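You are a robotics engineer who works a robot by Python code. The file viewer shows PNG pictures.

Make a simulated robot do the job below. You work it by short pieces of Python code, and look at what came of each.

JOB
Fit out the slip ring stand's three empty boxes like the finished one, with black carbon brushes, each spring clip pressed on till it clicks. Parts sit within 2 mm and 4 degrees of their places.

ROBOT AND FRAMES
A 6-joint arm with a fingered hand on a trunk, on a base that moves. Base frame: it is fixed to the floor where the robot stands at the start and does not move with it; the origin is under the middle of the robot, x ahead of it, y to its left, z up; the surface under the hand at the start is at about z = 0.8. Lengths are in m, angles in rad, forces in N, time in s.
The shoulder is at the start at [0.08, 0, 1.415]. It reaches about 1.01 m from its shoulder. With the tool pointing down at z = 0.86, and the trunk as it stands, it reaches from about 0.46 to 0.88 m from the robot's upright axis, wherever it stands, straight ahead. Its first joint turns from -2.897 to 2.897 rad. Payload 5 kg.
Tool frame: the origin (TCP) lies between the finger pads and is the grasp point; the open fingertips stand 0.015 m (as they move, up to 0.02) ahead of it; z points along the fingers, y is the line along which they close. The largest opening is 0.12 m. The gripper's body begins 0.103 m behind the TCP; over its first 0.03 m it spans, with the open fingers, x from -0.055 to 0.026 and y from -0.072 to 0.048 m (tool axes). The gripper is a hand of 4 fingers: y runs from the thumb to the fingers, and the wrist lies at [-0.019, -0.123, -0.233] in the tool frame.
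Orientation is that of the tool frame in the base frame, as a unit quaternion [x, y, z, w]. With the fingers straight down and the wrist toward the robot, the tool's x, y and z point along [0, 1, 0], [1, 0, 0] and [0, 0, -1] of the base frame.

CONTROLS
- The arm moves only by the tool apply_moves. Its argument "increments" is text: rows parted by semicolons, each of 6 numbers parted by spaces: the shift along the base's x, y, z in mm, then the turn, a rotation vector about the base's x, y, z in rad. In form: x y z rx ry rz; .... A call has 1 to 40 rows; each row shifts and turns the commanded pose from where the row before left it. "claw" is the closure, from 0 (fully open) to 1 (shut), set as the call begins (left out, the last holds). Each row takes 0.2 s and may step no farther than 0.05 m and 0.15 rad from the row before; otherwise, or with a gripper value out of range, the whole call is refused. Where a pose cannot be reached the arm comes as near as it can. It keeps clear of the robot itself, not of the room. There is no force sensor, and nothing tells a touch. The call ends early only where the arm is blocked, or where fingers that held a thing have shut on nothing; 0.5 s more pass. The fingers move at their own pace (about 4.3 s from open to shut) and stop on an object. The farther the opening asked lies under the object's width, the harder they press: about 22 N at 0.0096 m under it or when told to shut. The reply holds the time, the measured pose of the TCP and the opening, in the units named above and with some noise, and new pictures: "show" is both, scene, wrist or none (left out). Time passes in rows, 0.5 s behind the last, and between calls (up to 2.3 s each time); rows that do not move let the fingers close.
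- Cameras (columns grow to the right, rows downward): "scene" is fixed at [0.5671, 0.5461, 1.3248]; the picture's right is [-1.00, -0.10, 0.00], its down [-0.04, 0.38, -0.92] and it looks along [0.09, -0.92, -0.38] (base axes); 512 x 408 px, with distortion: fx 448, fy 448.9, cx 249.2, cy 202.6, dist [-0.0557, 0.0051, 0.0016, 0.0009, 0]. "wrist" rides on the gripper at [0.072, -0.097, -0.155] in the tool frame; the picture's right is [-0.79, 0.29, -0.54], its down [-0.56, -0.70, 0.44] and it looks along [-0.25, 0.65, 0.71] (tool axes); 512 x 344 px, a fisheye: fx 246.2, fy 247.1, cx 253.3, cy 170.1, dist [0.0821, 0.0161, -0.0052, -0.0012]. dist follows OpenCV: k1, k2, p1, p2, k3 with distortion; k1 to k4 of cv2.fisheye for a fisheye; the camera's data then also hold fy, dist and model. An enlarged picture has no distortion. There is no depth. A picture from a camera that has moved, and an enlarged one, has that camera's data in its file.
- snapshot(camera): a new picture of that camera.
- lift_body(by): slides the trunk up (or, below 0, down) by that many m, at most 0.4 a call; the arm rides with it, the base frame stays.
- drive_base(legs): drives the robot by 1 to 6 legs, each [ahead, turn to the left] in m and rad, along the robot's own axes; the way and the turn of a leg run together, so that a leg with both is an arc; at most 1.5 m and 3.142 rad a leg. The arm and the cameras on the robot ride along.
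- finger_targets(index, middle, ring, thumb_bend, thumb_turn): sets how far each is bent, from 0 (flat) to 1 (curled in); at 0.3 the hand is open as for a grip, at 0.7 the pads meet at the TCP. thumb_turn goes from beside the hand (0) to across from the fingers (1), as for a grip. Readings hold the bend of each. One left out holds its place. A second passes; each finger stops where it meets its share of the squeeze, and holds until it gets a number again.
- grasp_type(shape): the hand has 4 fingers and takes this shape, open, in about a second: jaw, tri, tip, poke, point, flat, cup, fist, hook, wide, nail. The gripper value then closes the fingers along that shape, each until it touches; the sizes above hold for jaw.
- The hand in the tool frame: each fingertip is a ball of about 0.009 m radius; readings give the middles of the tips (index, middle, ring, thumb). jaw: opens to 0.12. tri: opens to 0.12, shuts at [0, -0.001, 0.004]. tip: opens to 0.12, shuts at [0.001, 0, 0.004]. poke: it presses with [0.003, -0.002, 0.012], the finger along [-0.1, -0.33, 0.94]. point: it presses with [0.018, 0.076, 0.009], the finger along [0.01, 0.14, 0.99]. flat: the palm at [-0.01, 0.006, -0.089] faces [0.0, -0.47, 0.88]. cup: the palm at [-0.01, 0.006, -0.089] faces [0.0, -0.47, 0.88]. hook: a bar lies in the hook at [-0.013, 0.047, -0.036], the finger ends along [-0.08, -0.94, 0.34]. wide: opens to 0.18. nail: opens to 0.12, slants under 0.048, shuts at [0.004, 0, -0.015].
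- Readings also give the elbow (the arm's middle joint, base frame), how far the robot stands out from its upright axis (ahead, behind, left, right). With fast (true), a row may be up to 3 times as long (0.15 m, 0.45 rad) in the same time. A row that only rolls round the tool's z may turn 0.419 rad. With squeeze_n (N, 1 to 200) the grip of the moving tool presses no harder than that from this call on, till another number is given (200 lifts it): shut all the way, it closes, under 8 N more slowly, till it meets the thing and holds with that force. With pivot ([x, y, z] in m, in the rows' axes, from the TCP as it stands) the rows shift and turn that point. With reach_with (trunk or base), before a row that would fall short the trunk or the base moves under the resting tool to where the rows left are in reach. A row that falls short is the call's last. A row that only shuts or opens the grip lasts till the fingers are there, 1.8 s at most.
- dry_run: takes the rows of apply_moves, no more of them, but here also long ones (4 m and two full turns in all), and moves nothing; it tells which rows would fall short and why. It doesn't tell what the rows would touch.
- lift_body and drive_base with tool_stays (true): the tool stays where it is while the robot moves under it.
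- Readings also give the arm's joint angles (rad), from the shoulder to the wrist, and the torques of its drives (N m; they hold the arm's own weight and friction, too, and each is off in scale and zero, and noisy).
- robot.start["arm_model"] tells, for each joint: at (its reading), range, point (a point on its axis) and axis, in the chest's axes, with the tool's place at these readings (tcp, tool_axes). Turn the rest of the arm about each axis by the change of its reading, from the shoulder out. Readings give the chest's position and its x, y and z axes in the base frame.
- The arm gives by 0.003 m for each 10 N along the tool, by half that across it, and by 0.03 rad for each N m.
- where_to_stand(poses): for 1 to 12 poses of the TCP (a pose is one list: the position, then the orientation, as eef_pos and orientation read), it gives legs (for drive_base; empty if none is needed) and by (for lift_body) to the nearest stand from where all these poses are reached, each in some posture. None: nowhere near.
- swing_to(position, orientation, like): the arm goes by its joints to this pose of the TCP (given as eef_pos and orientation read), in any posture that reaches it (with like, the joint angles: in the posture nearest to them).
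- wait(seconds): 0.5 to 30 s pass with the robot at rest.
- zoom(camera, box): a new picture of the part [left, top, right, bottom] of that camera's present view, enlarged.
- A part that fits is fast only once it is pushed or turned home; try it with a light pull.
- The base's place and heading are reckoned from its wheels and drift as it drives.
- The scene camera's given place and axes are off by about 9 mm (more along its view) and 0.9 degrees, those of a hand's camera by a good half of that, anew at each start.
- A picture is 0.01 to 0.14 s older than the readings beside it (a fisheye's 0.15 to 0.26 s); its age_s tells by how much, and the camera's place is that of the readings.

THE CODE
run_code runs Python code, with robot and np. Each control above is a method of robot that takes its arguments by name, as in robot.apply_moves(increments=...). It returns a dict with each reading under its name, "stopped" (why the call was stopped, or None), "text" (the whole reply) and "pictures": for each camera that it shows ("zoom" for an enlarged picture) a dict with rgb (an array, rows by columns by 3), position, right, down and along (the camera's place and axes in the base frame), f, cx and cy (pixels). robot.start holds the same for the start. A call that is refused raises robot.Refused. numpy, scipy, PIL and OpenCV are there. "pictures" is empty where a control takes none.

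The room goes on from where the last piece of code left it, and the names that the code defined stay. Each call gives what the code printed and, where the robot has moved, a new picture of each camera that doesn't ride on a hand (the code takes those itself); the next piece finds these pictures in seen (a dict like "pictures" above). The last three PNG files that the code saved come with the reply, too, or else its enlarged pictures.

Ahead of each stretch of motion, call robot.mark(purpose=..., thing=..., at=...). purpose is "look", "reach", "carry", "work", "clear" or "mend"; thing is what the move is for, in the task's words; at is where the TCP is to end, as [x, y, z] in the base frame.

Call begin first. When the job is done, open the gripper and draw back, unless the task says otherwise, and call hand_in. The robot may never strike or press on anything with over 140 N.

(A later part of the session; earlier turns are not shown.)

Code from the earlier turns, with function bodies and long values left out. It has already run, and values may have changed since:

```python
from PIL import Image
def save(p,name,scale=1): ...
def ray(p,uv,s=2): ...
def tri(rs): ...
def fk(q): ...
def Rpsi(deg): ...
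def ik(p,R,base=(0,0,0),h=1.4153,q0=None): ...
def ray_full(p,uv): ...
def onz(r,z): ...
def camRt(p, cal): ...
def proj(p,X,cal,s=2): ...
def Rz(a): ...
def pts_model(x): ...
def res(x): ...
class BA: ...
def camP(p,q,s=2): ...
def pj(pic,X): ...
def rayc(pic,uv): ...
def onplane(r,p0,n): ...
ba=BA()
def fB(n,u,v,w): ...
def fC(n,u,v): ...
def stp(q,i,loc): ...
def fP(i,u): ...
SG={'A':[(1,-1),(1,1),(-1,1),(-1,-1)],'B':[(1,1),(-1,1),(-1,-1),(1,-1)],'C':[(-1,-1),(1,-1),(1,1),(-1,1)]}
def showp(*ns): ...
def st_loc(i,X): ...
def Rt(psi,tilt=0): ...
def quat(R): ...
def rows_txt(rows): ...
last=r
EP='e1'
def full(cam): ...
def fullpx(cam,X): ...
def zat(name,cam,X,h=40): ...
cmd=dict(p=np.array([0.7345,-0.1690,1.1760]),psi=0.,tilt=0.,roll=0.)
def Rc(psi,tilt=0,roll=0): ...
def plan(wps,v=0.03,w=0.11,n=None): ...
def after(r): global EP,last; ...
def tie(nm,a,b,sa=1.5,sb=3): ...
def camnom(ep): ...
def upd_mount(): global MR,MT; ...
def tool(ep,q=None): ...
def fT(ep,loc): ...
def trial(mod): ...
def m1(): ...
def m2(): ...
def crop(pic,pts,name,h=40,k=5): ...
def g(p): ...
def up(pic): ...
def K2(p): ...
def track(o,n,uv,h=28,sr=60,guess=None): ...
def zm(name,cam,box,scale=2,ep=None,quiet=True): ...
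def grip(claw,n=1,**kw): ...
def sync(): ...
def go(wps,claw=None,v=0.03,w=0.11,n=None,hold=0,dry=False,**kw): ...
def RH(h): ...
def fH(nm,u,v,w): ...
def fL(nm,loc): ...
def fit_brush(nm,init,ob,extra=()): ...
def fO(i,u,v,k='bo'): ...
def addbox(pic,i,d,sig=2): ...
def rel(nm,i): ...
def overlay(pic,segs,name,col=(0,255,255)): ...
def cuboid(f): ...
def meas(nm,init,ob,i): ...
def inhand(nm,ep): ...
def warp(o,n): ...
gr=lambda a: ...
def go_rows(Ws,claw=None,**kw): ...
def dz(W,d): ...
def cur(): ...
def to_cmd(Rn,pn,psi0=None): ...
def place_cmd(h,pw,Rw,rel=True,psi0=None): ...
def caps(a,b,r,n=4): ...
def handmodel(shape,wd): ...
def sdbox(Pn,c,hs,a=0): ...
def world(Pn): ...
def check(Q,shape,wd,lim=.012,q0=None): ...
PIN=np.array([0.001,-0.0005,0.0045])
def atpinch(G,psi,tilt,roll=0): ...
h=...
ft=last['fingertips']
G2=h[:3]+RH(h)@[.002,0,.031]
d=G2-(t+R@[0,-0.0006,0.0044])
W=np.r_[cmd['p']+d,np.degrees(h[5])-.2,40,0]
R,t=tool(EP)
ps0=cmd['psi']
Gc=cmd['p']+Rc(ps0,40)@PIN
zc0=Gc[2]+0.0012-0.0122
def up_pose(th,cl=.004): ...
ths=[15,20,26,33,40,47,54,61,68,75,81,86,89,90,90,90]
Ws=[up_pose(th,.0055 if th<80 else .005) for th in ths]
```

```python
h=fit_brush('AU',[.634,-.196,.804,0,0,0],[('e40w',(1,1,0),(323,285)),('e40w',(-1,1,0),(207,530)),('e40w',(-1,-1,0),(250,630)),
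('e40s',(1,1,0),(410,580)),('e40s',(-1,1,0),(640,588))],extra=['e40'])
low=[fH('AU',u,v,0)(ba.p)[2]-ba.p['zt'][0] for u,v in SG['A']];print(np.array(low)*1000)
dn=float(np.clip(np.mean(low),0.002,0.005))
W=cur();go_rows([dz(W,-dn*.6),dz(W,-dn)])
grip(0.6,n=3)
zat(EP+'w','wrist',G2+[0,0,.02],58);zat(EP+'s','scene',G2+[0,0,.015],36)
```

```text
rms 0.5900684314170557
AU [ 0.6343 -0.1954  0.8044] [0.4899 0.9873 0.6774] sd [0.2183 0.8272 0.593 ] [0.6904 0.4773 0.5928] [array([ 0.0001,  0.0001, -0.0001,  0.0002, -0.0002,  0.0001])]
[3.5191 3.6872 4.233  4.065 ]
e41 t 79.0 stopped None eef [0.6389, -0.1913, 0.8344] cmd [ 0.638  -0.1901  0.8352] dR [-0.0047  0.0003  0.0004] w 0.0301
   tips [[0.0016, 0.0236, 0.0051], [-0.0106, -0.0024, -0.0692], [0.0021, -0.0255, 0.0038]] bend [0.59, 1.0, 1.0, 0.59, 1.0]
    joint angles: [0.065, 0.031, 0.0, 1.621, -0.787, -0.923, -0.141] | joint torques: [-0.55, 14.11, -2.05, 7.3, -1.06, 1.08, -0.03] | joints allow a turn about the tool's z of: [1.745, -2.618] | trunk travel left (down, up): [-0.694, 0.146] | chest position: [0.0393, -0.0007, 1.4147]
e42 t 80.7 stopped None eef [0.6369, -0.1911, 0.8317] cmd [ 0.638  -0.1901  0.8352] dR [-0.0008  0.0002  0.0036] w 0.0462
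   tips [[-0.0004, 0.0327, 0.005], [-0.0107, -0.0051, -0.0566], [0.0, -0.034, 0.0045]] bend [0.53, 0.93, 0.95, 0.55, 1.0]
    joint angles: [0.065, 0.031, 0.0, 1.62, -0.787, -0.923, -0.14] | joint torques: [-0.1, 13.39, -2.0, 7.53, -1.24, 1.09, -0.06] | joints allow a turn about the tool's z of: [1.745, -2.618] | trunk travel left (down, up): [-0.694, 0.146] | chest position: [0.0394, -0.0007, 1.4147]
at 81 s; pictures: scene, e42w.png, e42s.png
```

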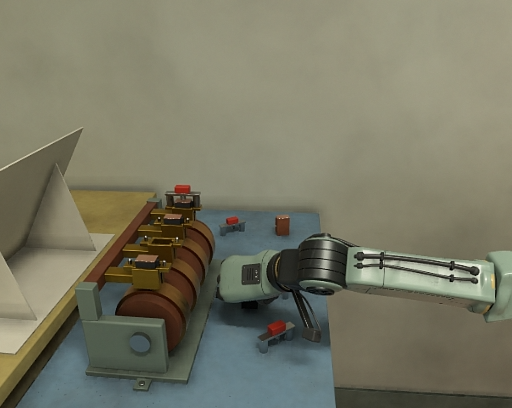

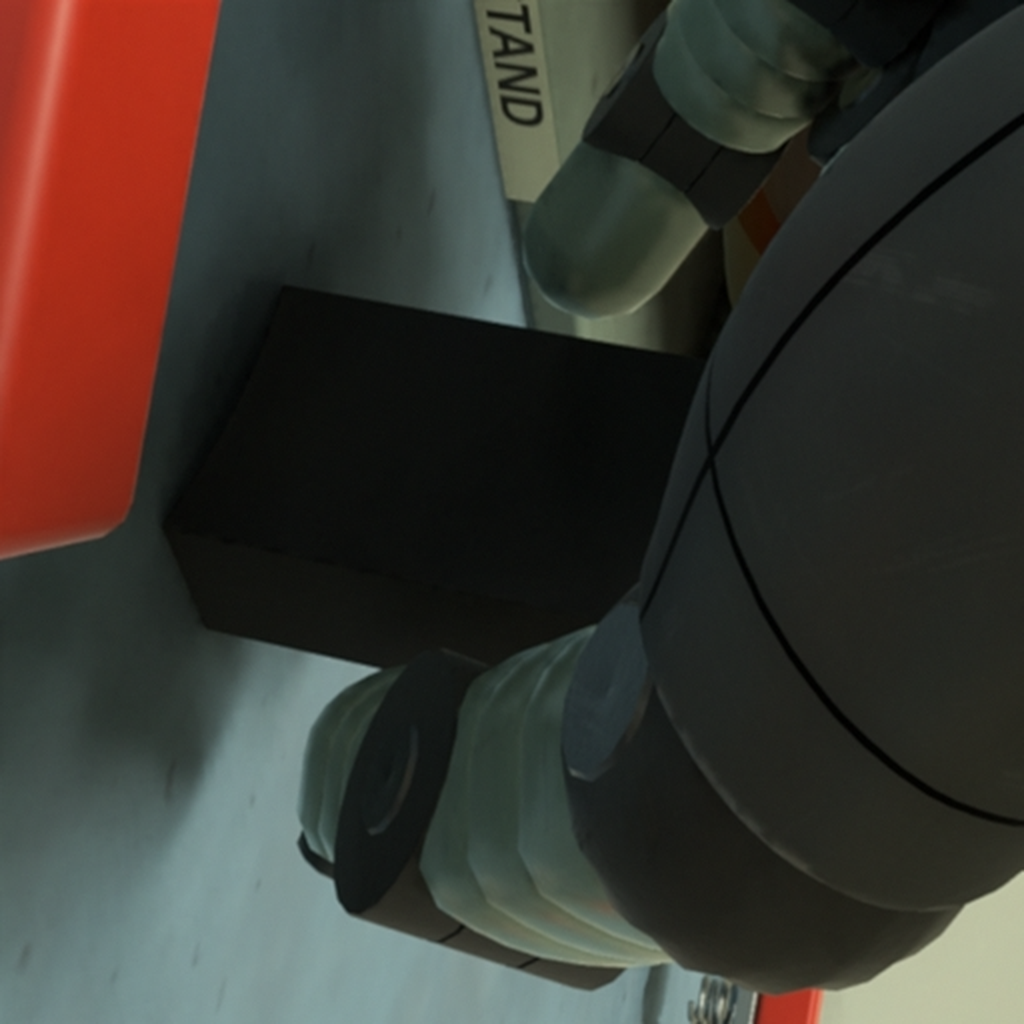

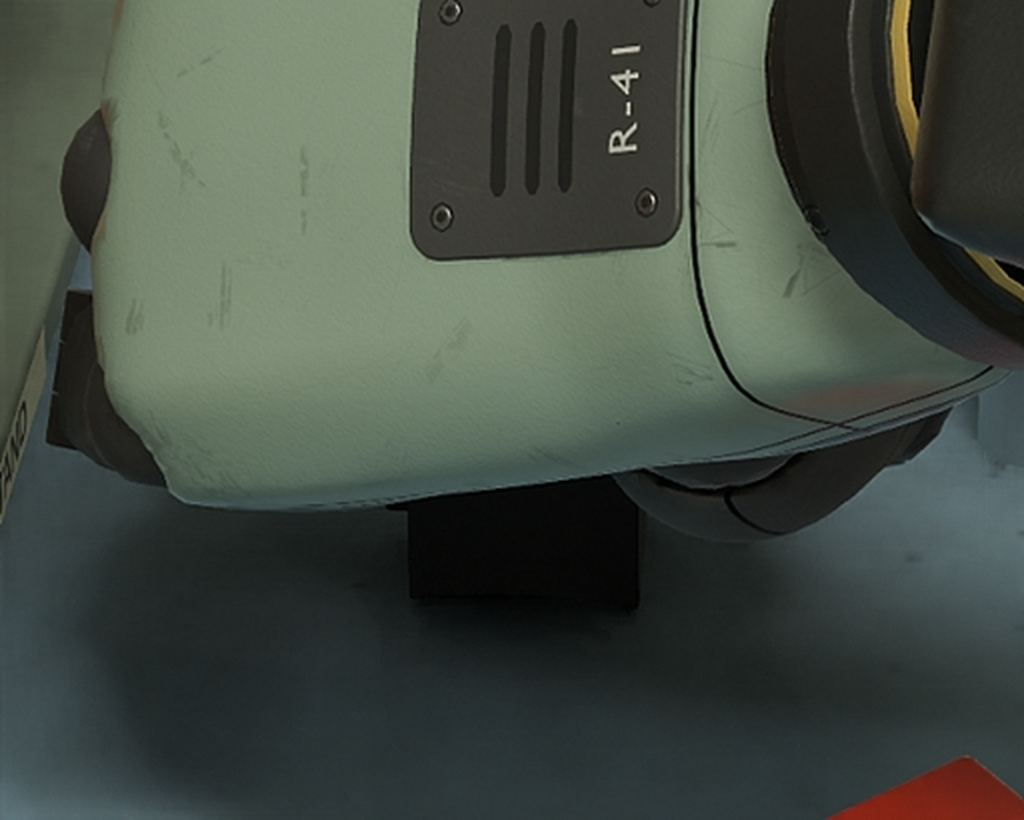

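```python
ba.par('A2',[.6343,-.1954,.01])
for pic,s_,uv in [('e42w',(1,1,0),(283,285)),('e42w',(-1,1,0),(162,524)),('e42w',(-1,-1,0),(205,628)),('e42s',(1,1,0),(410,598)),('e42s',(-1,1,0),(639,607))]: ba.add(pic,uv,fB('A2',*s_),1.5,'A2')
ba.solve(free=['A2','e42'],sel=lambda o:o[4]=='A2');showp('A2')
Ap=np.r_[ba.p['A2'][:2],.845];psi=np.degrees(ba.p['A2'][2])+90
robot.mark(purpose='reach',thing='black carbon brush',at=[float(v) for v in Ap])
W=cur()
wps=[W+[0,.006,.036,0,5,0],[Ap[0],Ap[1]+.006,.895,15,-25,0],[Ap[0],Ap[1],.90,55,-6,0]]
check(plan(wps,v=.012,w=.125)[1][::3],'tip',.047);check([wps[-1]],'tri',.12)
r=go(wps,v=.012,w=.125)
r=robot.grasp_type(shape='tri');after(r)
r=go([[Ap[0],Ap[1],.884,psi,0,0]],claw=0.72,n=13,hold=3,squeeze_n=12)
zat(EP+'w','wrist',Ap,55);zat(EP+'s','scene',Ap+[0,0,.01],38)
```

```text
rms 0.6764942627267122
A2 [ 0.6345 -0.1966  0.0004] [0.0002 0.0002 0.0079]
[  0.638  -0.19    0.835   0.594 -50.      0.   ] [ 0.06  0.03  1.63 -0.78 -0.93 -0.14]  
[  0.638  -0.185   0.86    0.594 -47.609   0.   ] [ 0.07  0.03  1.72 -0.7  -1.   -0.22]  
[  0.636  -0.187   0.887   6.213 -34.918   0.   ] [ 0.22  0.04  1.88 -0.27 -1.1  -0.52]  
[  0.634  -0.192   0.897  21.952 -19.714   0.   ] [ 0.45  0.14  1.86  0.28 -1.33 -0.92]  
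[ 0.634 -0.195  0.899 40.428 -9.931  0.   ] [ 0.57  0.29  1.68  0.56 -1.59 -1.21]  
[ 0.634 -0.197  0.9   55.    -6.     0.   ] [ 0.59  0.4   1.51  0.66 -1.75 -1.41]  
[ 0.634 -0.197  0.9   55.    -6.     0.   ] [ 0.59  0.4   1.51  0.66 -1.75 -1.41]  
e43 t 84.0 stopped None eef [0.6351, -0.1981, 0.8972] cmd [ 0.6345 -0.1966  0.9   ] dR [-0.0038 -0.0031  0.0028] w 0.0462
   tips [[-0.0004, 0.0327, 0.005], [-0.0107, -0.0051, -0.0566], [0.0, -0.034, 0.0045]] bend [0.53, 0.93, 0.95, 0.55, 1.0]
    joint angles: [0.592, 0.401, 0.0, 1.508, 0.656, -1.744, -1.419] | joint torques: [-0.02, 22.37, -2.11, 6.68, 1.35, 0.34, -0.14] | joints allow a turn about the tool's z of: [3.142, -0.524] | trunk travel left (down, up): [-0.694, 0.146] | chest position: [0.0396, -0.0011, 1.4147]
e44 t 84.9 stopped None eef [0.6349, -0.1977, 0.8973] cmd [ 0.6345 -0.1966  0.9   ] dR [-0.0006 -0.0062  0.003 ] w 0.1098
   tips [[0.01, 0.0663, 0.0044], [-0.0122, 0.0604, 0.0047], [0.0004, -0.0691, 0.002]] bend [0.31, 0.36, 0.95, 0.33, 0.98]
    joint angles: [0.592, 0.401, 0.0, 1.51, 0.654, -1.744, -1.417] | joint torques: [-0.17, 21.8, -1.63, 6.4, 1.33, 0.35, -0.1] | trunk travel left (down, up): [-0.694, 0.146] | chest position: [0.0394, -0.0008, 1.4147]
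e45 t 88.3 stopped None eef [0.6337, -0.1976, 0.8815] cmd [ 0.6345 -0.1966  0.884 ] dR [ 0.     -0.002   0.0016] w 0.0336
   tips [[0.0122, 0.0257, 0.0054], [-0.0121, 0.0253, 0.0037], [0.001, -0.0269, 0.0041]] bend [0.59, 0.59, 0.95, 0.59, 1.0]
    joint angles: [0.541, 0.66, 0.0, 1.019, 0.595, -1.976, -1.957] | joint torques: [0.04, 26.39, -2.46, 5.54, 1.1, -0.55, -0.02] | joints allow a turn about the tool's z of: [3.665, 0.0] | trunk travel left (down, up): [-0.694, 0.146] | chest position: [0.0395, -0.0008, 1.4147]
at 88 s; pictures: scene, e45w.png, e45s.png
```

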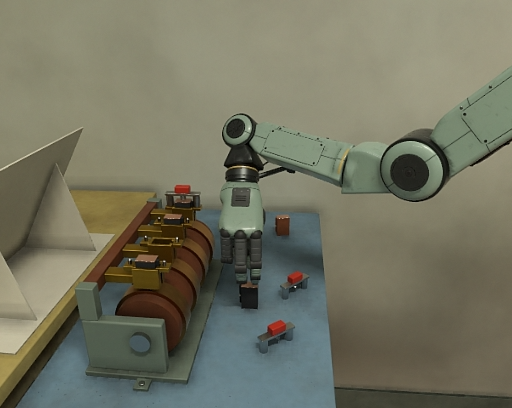

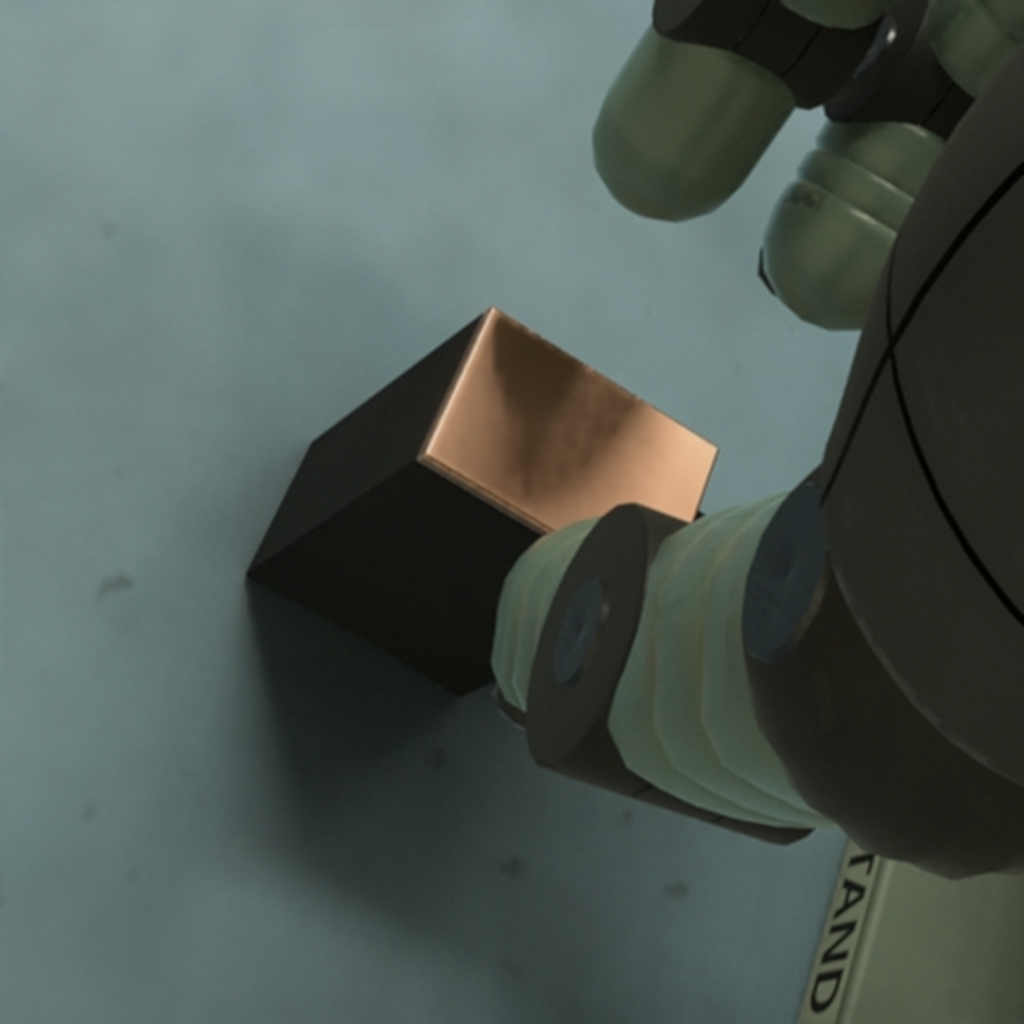

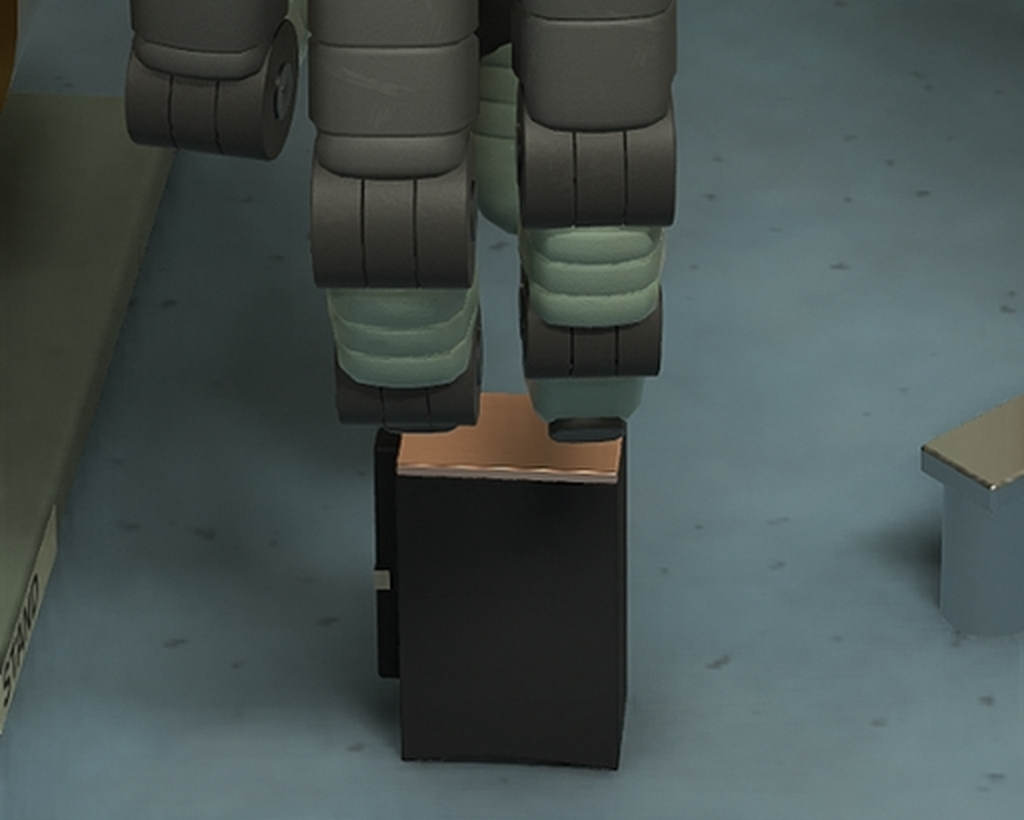

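```python
for s_,uv in [((-1,1,1),(493,306)),((-1,-1,1),(422,456)),((1,1,1),(719,449)),((-1,-1,0),(246,576)),((-1,1,0),(312,441)),((1,-1,0),(459,696))]: ba.add('e45w',uv,fB('A2',*s_),1.5,'A2')
for s_,uv in [((1,1,1),(397,466)),((-1,1,1),(618,473)),((1,1,0),(402,760)),((-1,1,0),(618,769))]: ba.add('e45s',uv,fB('A2',*s_),1.5,'A2')
ba.solve(free=['A2','e42','e45'],sel=lambda o:o[4]=='A2');showp('A2','e45');R,t=tool(EP,ba.p)
G=np.r_[ba.p['A2'][:2],ba.p['zt'][0]+ba.p['bd'][2]-0.011]
d=G-(t+R@[0,-0.0006,0.0045]);dpsi=np.degrees(ba.p['A2'][2])+90-np.degrees(np.arctan2(R[1,1],R[0,1]));print(d,dpsi)
assert np.abs(d[:2]).max()<.003
r=go([np.r_[cmd['p']+d+[0,0,.018],cmd['psi']+dpsi,0],np.r_[cmd['p']+d,cmd['psi']+dpsi,0]],v=0.012)
assert r
grip(1.0,n=2,squeeze_n=12)
b2=stp(ba.p,2,[0,0,0])
robot.mark(purpose='carry',thing='black carbon brush',at=[float(b2[0]),float(b2[1]),0.99])
r=go([np.r_[cmd['p']+[0,0,.012],cmd['psi']-2,0]],n=3,hold=2)
R,t=tool(EP);zat(EP+'w','wrist',t+[0,0,-.014],50);zat(EP+'s','scene',t-[0,0,.01],36)
```

```text
rms 0.634955188042174
A2 [ 0.6346 -0.1965  0.0043] [0.0001 0.0002 0.0039]
e45 [-0.0007 -0.0007 -0.0004 -0.0037  0.0013  0.0004] [0.0004 0.0005 0.0004 0.0017 0.0013 0.0014]
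[ 0.0009  0.0024 -0.0367] 0.12158789128787362
e46 t 89.9 stopped None eef [0.636, -0.1947, 0.845] cmd [ 0.6353 -0.1942  0.8473] dR [ 0.     -0.002  -0.0006] w 0.0336
   tips [[0.0122, 0.0257, 0.0054], [-0.0121, 0.0253, 0.0037], [0.001, -0.0269, 0.0041]] bend [0.59, 0.59, 0.95, 0.59, 1.0]
    joint angles: [0.536, 0.665, 0.0, 0.899, 0.574, -1.878, -2.019] | joint torques: [-0.49, 26.86, -1.77, 5.46, 1.07, -0.66, -0.1] | joints allow a turn about the tool's z of: [4.014, -0.698] | trunk travel left (down, up): [-0.694, 0.146] | chest position: [0.0394, -0.0008, 1.4147]
e47 t 91.8 stopped None eef [0.636, -0.1947, 0.8451] cmd [ 0.6353 -0.1942  0.8473] dR [ 0.      0.     -0.0006] w 0.0167
   tips [[0.0113, 0.0168, 0.0049], [-0.0111, 0.0171, 0.0051], [-0.0006, -0.0179, 0.0029]] bend [0.65, 0.65, 1.0, 0.64, 1.0]
    joint angles: [0.536, 0.665, 0.0, 0.901, 0.574, -1.878, -2.019] | joint torques: [-0.42, 27.38, -1.81, 5.16, 1.13, -0.69, -0.13] | joints allow a turn about the tool's z of: [4.014, -0.698] | trunk travel left (down, up): [-0.694, 0.146] | chest position: [0.0395, -0.0009, 1.4147]
e48 t 93.0 stopped None eef [0.6341, -0.1948, 0.8573] cmd [ 0.6353 -0.1942  0.8593] dR [ 0.002  -0.002   0.0024] w 0.0168
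   tips [[0.0113, 0.0168, 0.0049], [-0.0126, 0.0158, 0.0041], [-0.0006, -0.0179, 0.0029]] bend [0.65, 0.65, 1.0, 0.64, 1.0]
    joint angles: [0.541, 0.648, 0.0, 0.967, 0.59, -1.904, -1.967] | joint torques: [0.49, 26.76, -2.81, 5.35, 1.14, -0.63, -0.17] | joints allow a turn about the tool's z of: [3.84, -1.047] | trunk travel left (down, up): [-0.694, 0.146] | chest position: [0.0395, -0.0008, 1.4147]
at 93 s; pictures: scene, e48w.png, e48s.png
```

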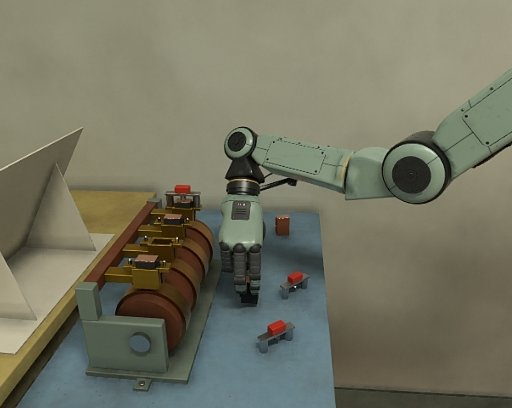

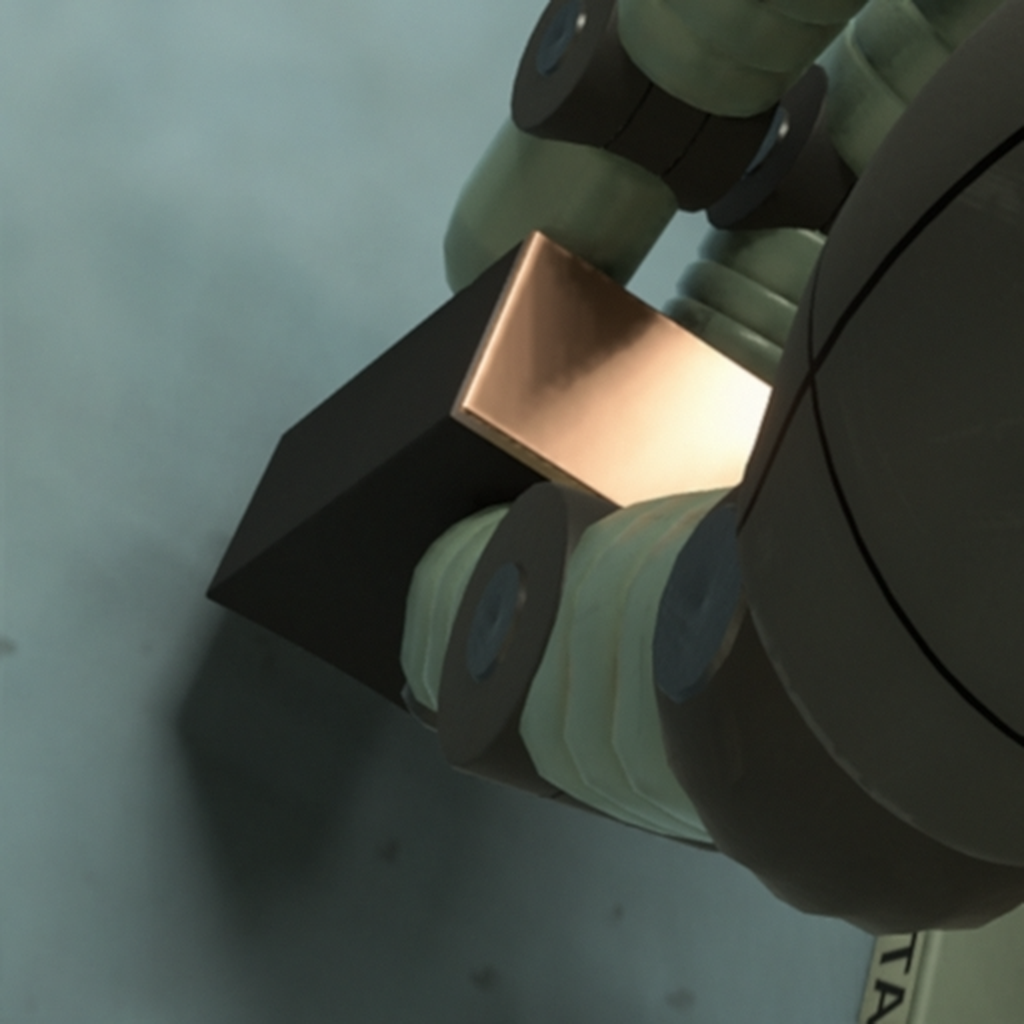

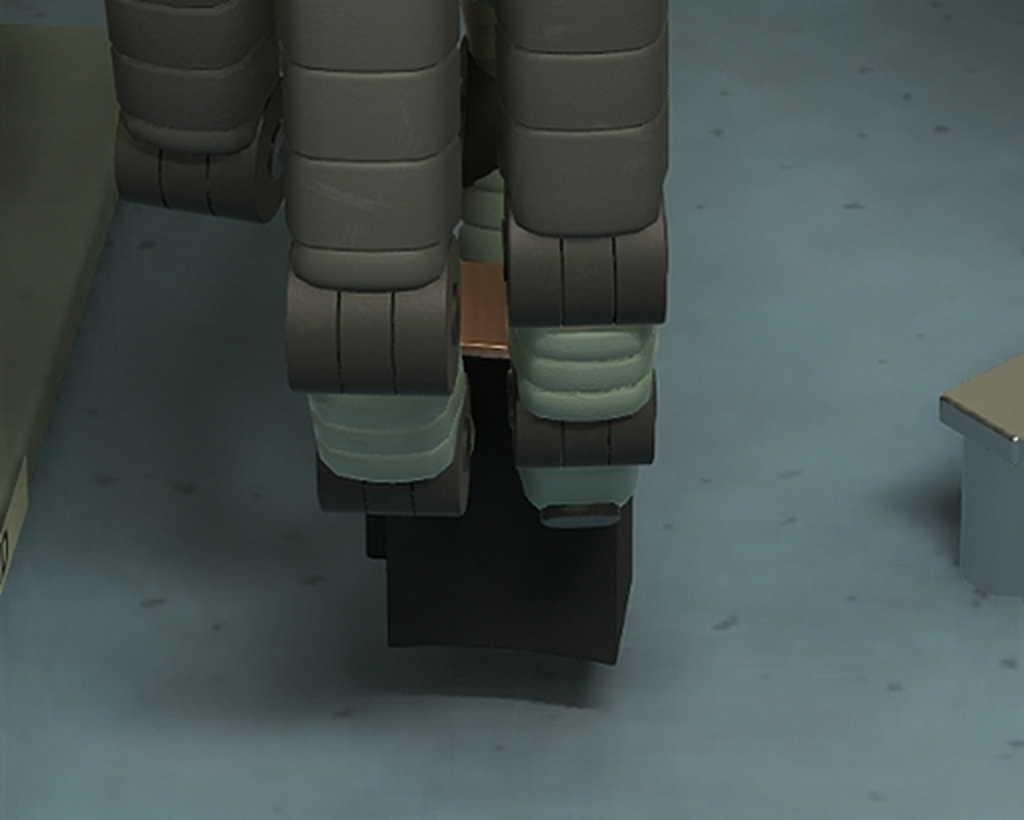

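```python
h=fit_brush('H48',[.634,-.196,.812,0,0,-.05],[('e48w',(-1,1,1),(537,230)),('e48w',(-1,-1,1),(459,407)),('e48w',(-1,-1,0),(205,596)),('e48w',(-1,1,0),(282,436)),
 ('e48s',(1,1,0),(388,646)),('e48s',(-1,1,0),(615,665)),('e48s',(-1,-1,0),(633,580))],extra=['e48'])
Rw=Rz(np.pi+ba.p['st'][2])
W=place_cmd(h,stp(ba.p,2,[0,0,0.987]),Rw,rel=False,psi0=-90);print(W)
wps=[[0.633,-0.193,0.895,65,0,0],[0.645,-0.18,0.985,-20,0,0],[0.71,-0.148,1.04,-72,0,0],np.r_[W[:3]+[-.012,-.002,.011],W[3]+2,W[4:]],W]
check(plan(wps,v=.022,w=.135)[1][::4],'tri',.02)
r=go(wps,v=0.022,w=0.135,hold=2)
if r:
    zat(EP+'w','wrist',b2+[0,0,1.0],58);zat(EP+'s','scene',b2+[0,0,1.0],42)
```

```text
rms 0.4957229668153131
H48 [ 0.6346 -0.1976  0.8127] [-1.9918 -0.4691 -3.1924] sd [0.1269 0.4725 0.3385] [0.2103 0.1735 0.3554] [array([-0.0001, -0.    ,  0.    ,  0.    ,  0.0003,  0.0001])]
[  0.7822  -0.1328   1.0312 -89.8307   0.379   -1.9746]
[ 0.635 -0.194  0.859 88.146  0.     0.   ] [ 0.54  0.65  0.98  0.59 -1.91 -1.96]  
[ 0.633 -0.193  0.894 65.633  0.     0.   ] [ 0.58  0.51  1.31  0.67 -1.87 -1.54]  
[ 0.635 -0.19   0.929 35.615  0.     0.   ] [ 0.58  0.37  1.65  0.6  -1.72 -1.02]  
[ 0.639 -0.186  0.959  5.597  0.     0.   ] [ 0.5   0.28  1.88  0.35 -1.61 -0.49]  
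[  0.647  -0.179   0.99  -24.481   0.      0.   ] [ 0.34  0.27  2.   -0.05 -1.63  0.06]  
[  0.68   -0.16    1.028 -55.78    0.      0.   ] [ 0.15  0.42  1.89 -0.47 -1.82  0.59]  
[  0.744  -0.14    1.042 -82.188   0.231  -1.205] [ 0.03  0.66  1.49 -0.71 -1.92  1.08]  
e49 t 98.9 stopped None eef [0.7833, -0.1327, 1.0287] cmd [ 0.7822 -0.1328  1.0312] dR [-0.0015 -0.0033  0.003 ] w 0.0142
   tips [[0.0109, 0.0161, 0.0059], [-0.0126, 0.0158, 0.0041], [0.0003, -0.018, 0.0043]] bend [0.65, 0.65, 1.0, 0.65, 1.0]
    joint angles: [0.003, 0.778, 0.0, 1.218, -0.723, -1.885, 1.295] | joint torques: [-0.29, 29.92, -2.15, 6.59, -1.43, 0.6, -0.16] | joints allow a turn about the tool's z of: [0.349, -3.142] | trunk travel left (down, up): [-0.694, 0.146] | chest position: [0.0397, -0.0007, 1.4147]
at 99 s; pictures: scene, e49w.png, e49s.png
```

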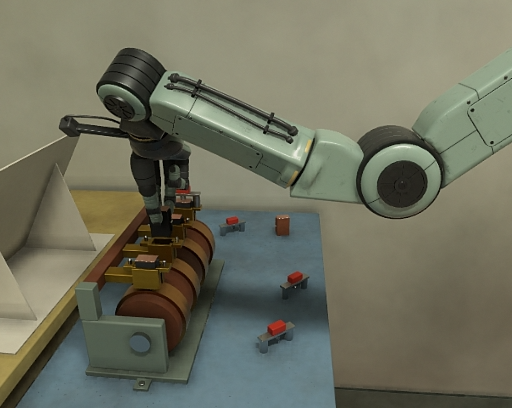

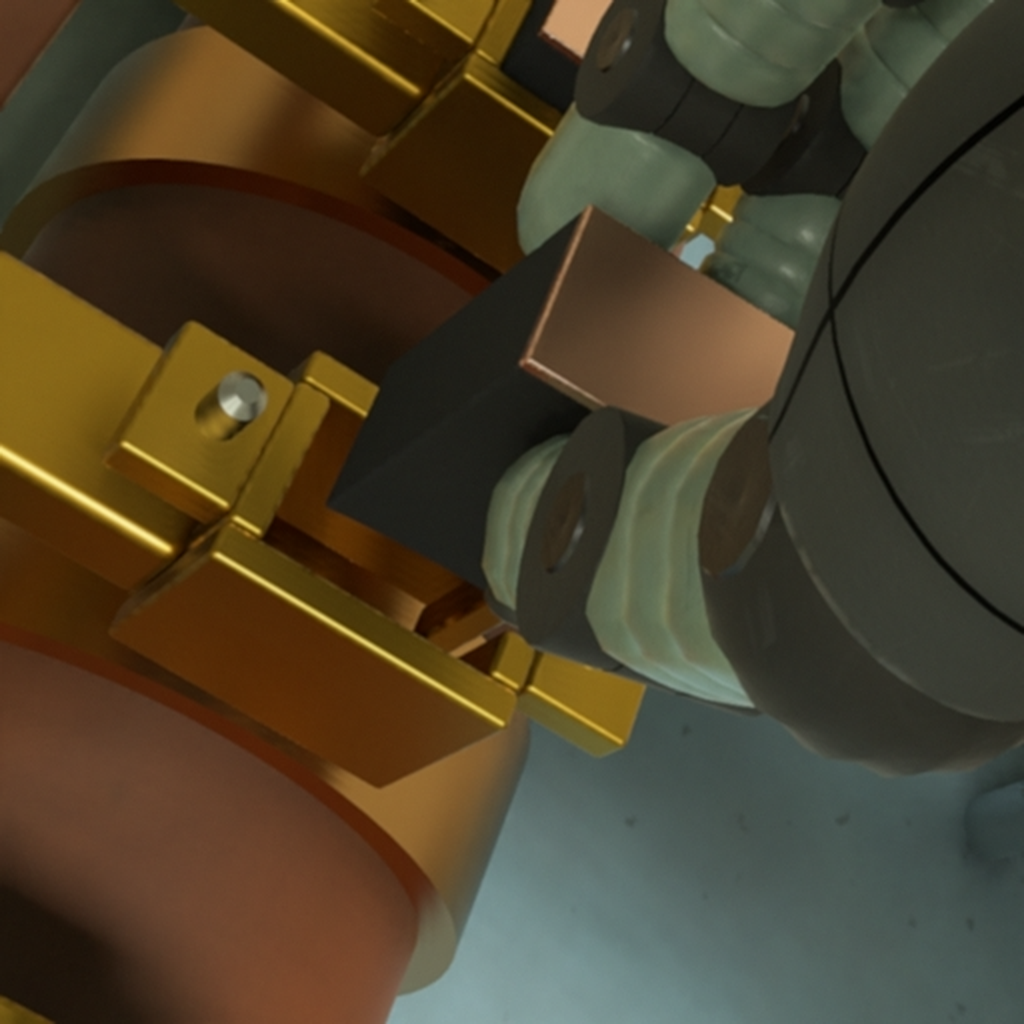

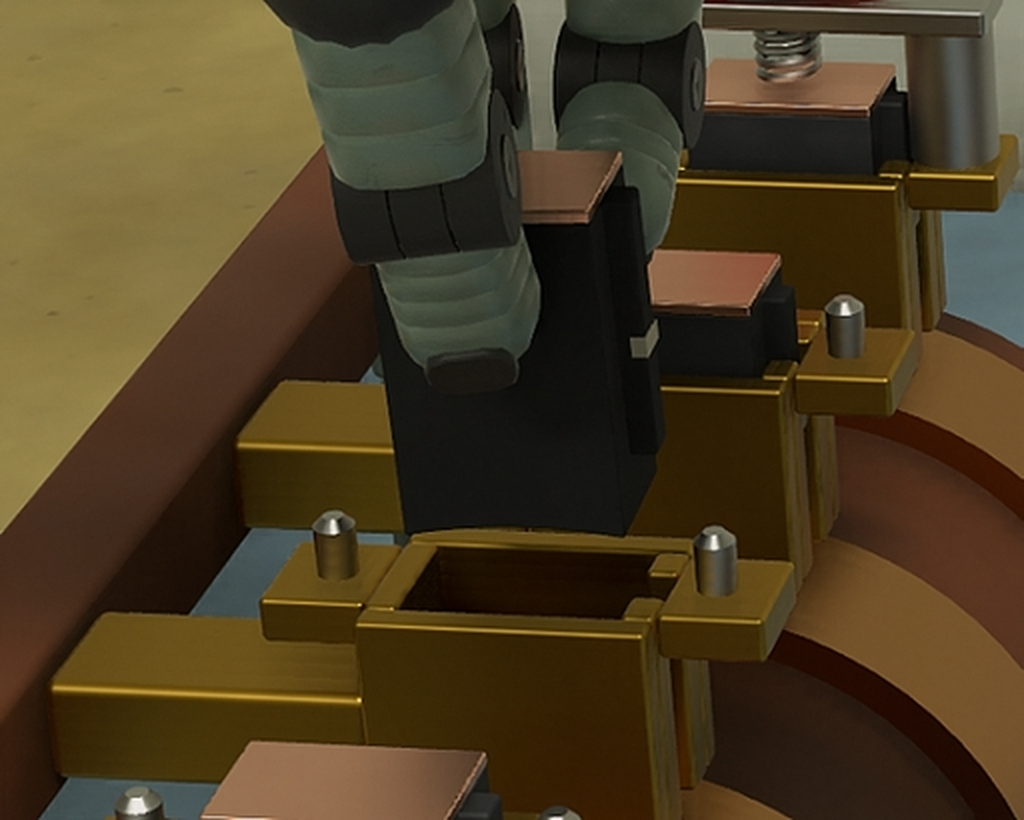

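```python
addbox('e49w',2,{('p',1):(246,392),('bo',1,1):(216,552),('bo',-1,1):(504,724),('bb',1,1):(109,634),('bb',-1,1):(380,789),('ear',1,1):(121,443),('ear',-1,1):(623,742)})
addbox('e49s',2,{('p',1):(333,516),('p',-1):(715,532),('bo',1,1):(358,624),('bo',-1,1):(642,636),('ear',1,1):(262,600),('ear',-1,1):(764,622)})
meas('H49',np.r_[b2[:2],.985,0,0,3.13],[('e49w',(-1,1,1),(590,205)),('e49w',(-1,-1,1),(524,359)),('e49w',(-1,-1,0),(327,505)),
 ('e49s',(1,-1,1),(587,213)),('e49s',(1,1,1),(622,153)),('e49s',(-1,-1,0),(406,534)),('e49s',(1,-1,0),(626,537)),('e49s',(1,1,0),(657,472))],2)
W=place_cmd(ba.p['H49'],stp(ba.p,2,[0,0,0.9755]),Rw);print(W)
assert np.abs(W[:2]-cmd['p'][:2]).max()<.004
r=go([W],n=3,hold=2)
zat(EP+'w','wrist',b2+[0,0,.995],55);zat(EP+'s','scene',b2+[0,0,.995],40)
```

```text
rms 0.6452747897379517
  out e49w [327. 505.] H49 [-3.962   0.3126]
H49 rel box 2 [ -1.2136  -1.8672 984.5693] [ 2.3119 -0.9727  1.1007]
[-0.001   0.0003  0.0001  0.0002  0.0033 -0.0016]
[  0.7827  -0.1327   1.0221 -90.965    1.359    0.3342]
e50 t 100.0 stopped None eef [0.7823, -0.1329, 1.0194] cmd [ 0.7827 -0.1327  1.0221] dR [0.0023 0.0017 0.0049] w 0.0142
   tips [[0.0109, 0.0161, 0.0059], [-0.0126, 0.0158, 0.0041], [0.0003, -0.018, 0.0043]] bend [0.65, 0.65, 1.0, 0.65, 1.0]
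    joint angles: [0.017, 0.773, 0.0, 1.213, -0.675, -1.88, 1.325] | joint torques: [0.18, 30.18, -1.6, 6.51, -1.53, 0.44, -0.14] | joints allow a turn about the tool's z of: [0.698, -3.142] | trunk travel left (down, up): [-0.694, 0.146] | chest position: [0.0395, -0.0007, 1.4147]
at 100 s; pictures: scene, e50w.png, e50s.png
```

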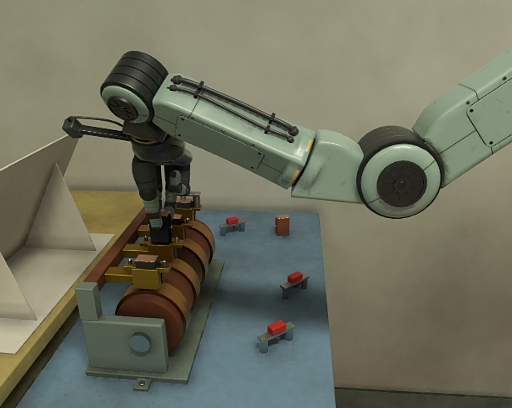

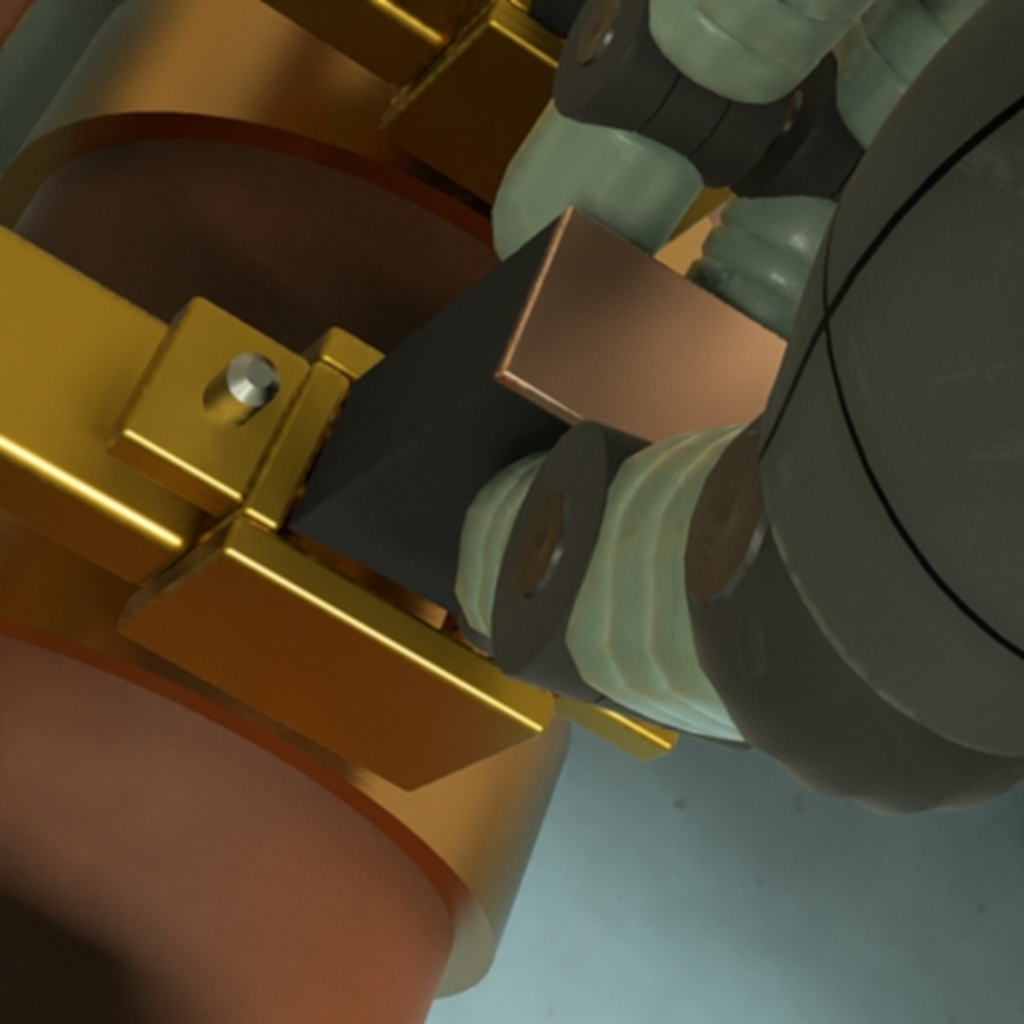

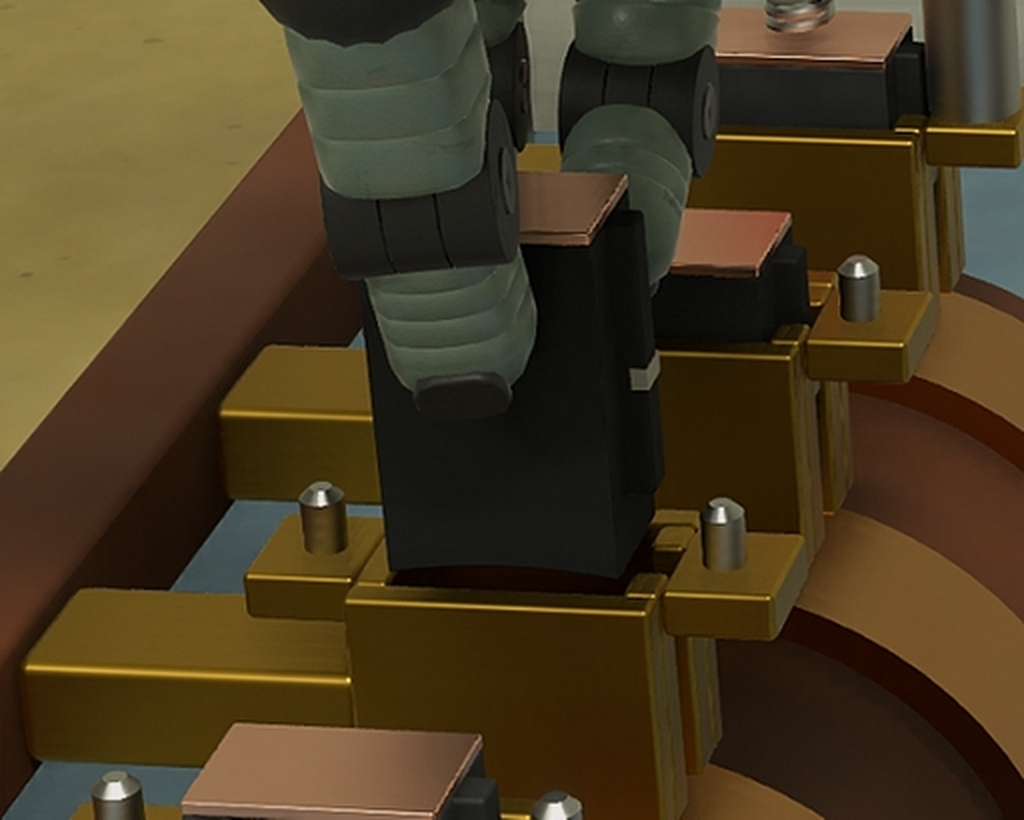

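```python
addbox('e50w',2,{('p',1):(258,376),('bo',1,1):(227,548),('bo',-1,1):(541,731),('bb',1,1):(117,628),('bb',-1,1):(409,793),('ear',1,1):(125,432),('ear',-1,1):(671,749)})
addbox('e50s',2,{('p',1):(321,487),('p',-1):(722,503),('bo',1,1):(347,600),('bo',-1,1):(645,613),('ear',1,1):(246,575),('ear',-1,1):(772,598)})
meas('H50',np.r_[b2[:2],.976,0,0,3.13],[('e50w',(-1,1,1),(571,207)),('e50w',(-1,-1,1),(501,371)),('e50w',(-1,-1,0),(289,527)),
 ('e50s',(1,-1,1),(587,235)),('e50s',(1,1,1),(627,175)),('e50s',(-1,-1,0),(390,571)),('e50s',(1,-1,0),(618,579)),('e50s',(1,1,0),(657,515))],2)
W=place_cmd(ba.p['H50'],stp(ba.p,2,[0,0,0.975]),Rw);print(W,cur())
assert np.abs(W[:2]-cmd['p'][:2]).max()<.002
go_rows([W,dz(W,-.002),dz(W,-.004),dz(W,-.006),dz(W,-.006)])
zat(EP+'w','wrist',b2+[0,0,.99],55);zat(EP+'s','scene',b2+[0,0,.995],40)
```

```text
rms 0.5421684142794012
H50 rel box 2 [  0.1473  -0.2649 974.6745] [-0.3613 -0.3147  0.1871]
[-0.0004  0.0003 -0.0004  0.0015  0.0006 -0.0002]
[  0.7823  -0.1321   1.0225 -91.1503   1.6738  -0.027 ] [  0.7827  -0.1327   1.0221 -90.965    1.359    0.3342]
e51 t 101.1 stopped None eef [0.7816, -0.1324, 1.0139] cmd [ 0.7823 -0.1321  1.0165] dR [ 0.0006 -0.0048  0.0061] w 0.0142
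   tips [[0.0109, 0.0161, 0.0059], [-0.0126, 0.0158, 0.0041], [0.0003, -0.018, 0.0043]] bend [0.65, 0.65, 1.0, 0.65, 1.0]
    joint angles: [0.014, 0.761, 0.0, 1.216, -0.681, -1.866, 1.337] | joint torques: [-0.2, 29.57, -2.55, 7.02, -1.44, 0.56, -0.12] | joints allow a turn about the tool's z of: [0.698, -3.142] | trunk travel left (down, up): [-0.694, 0.146] | chest position: [0.0395, -0.0007, 1.4147]
at 101 s; pictures: scene, e51w.png, e51s.png
```

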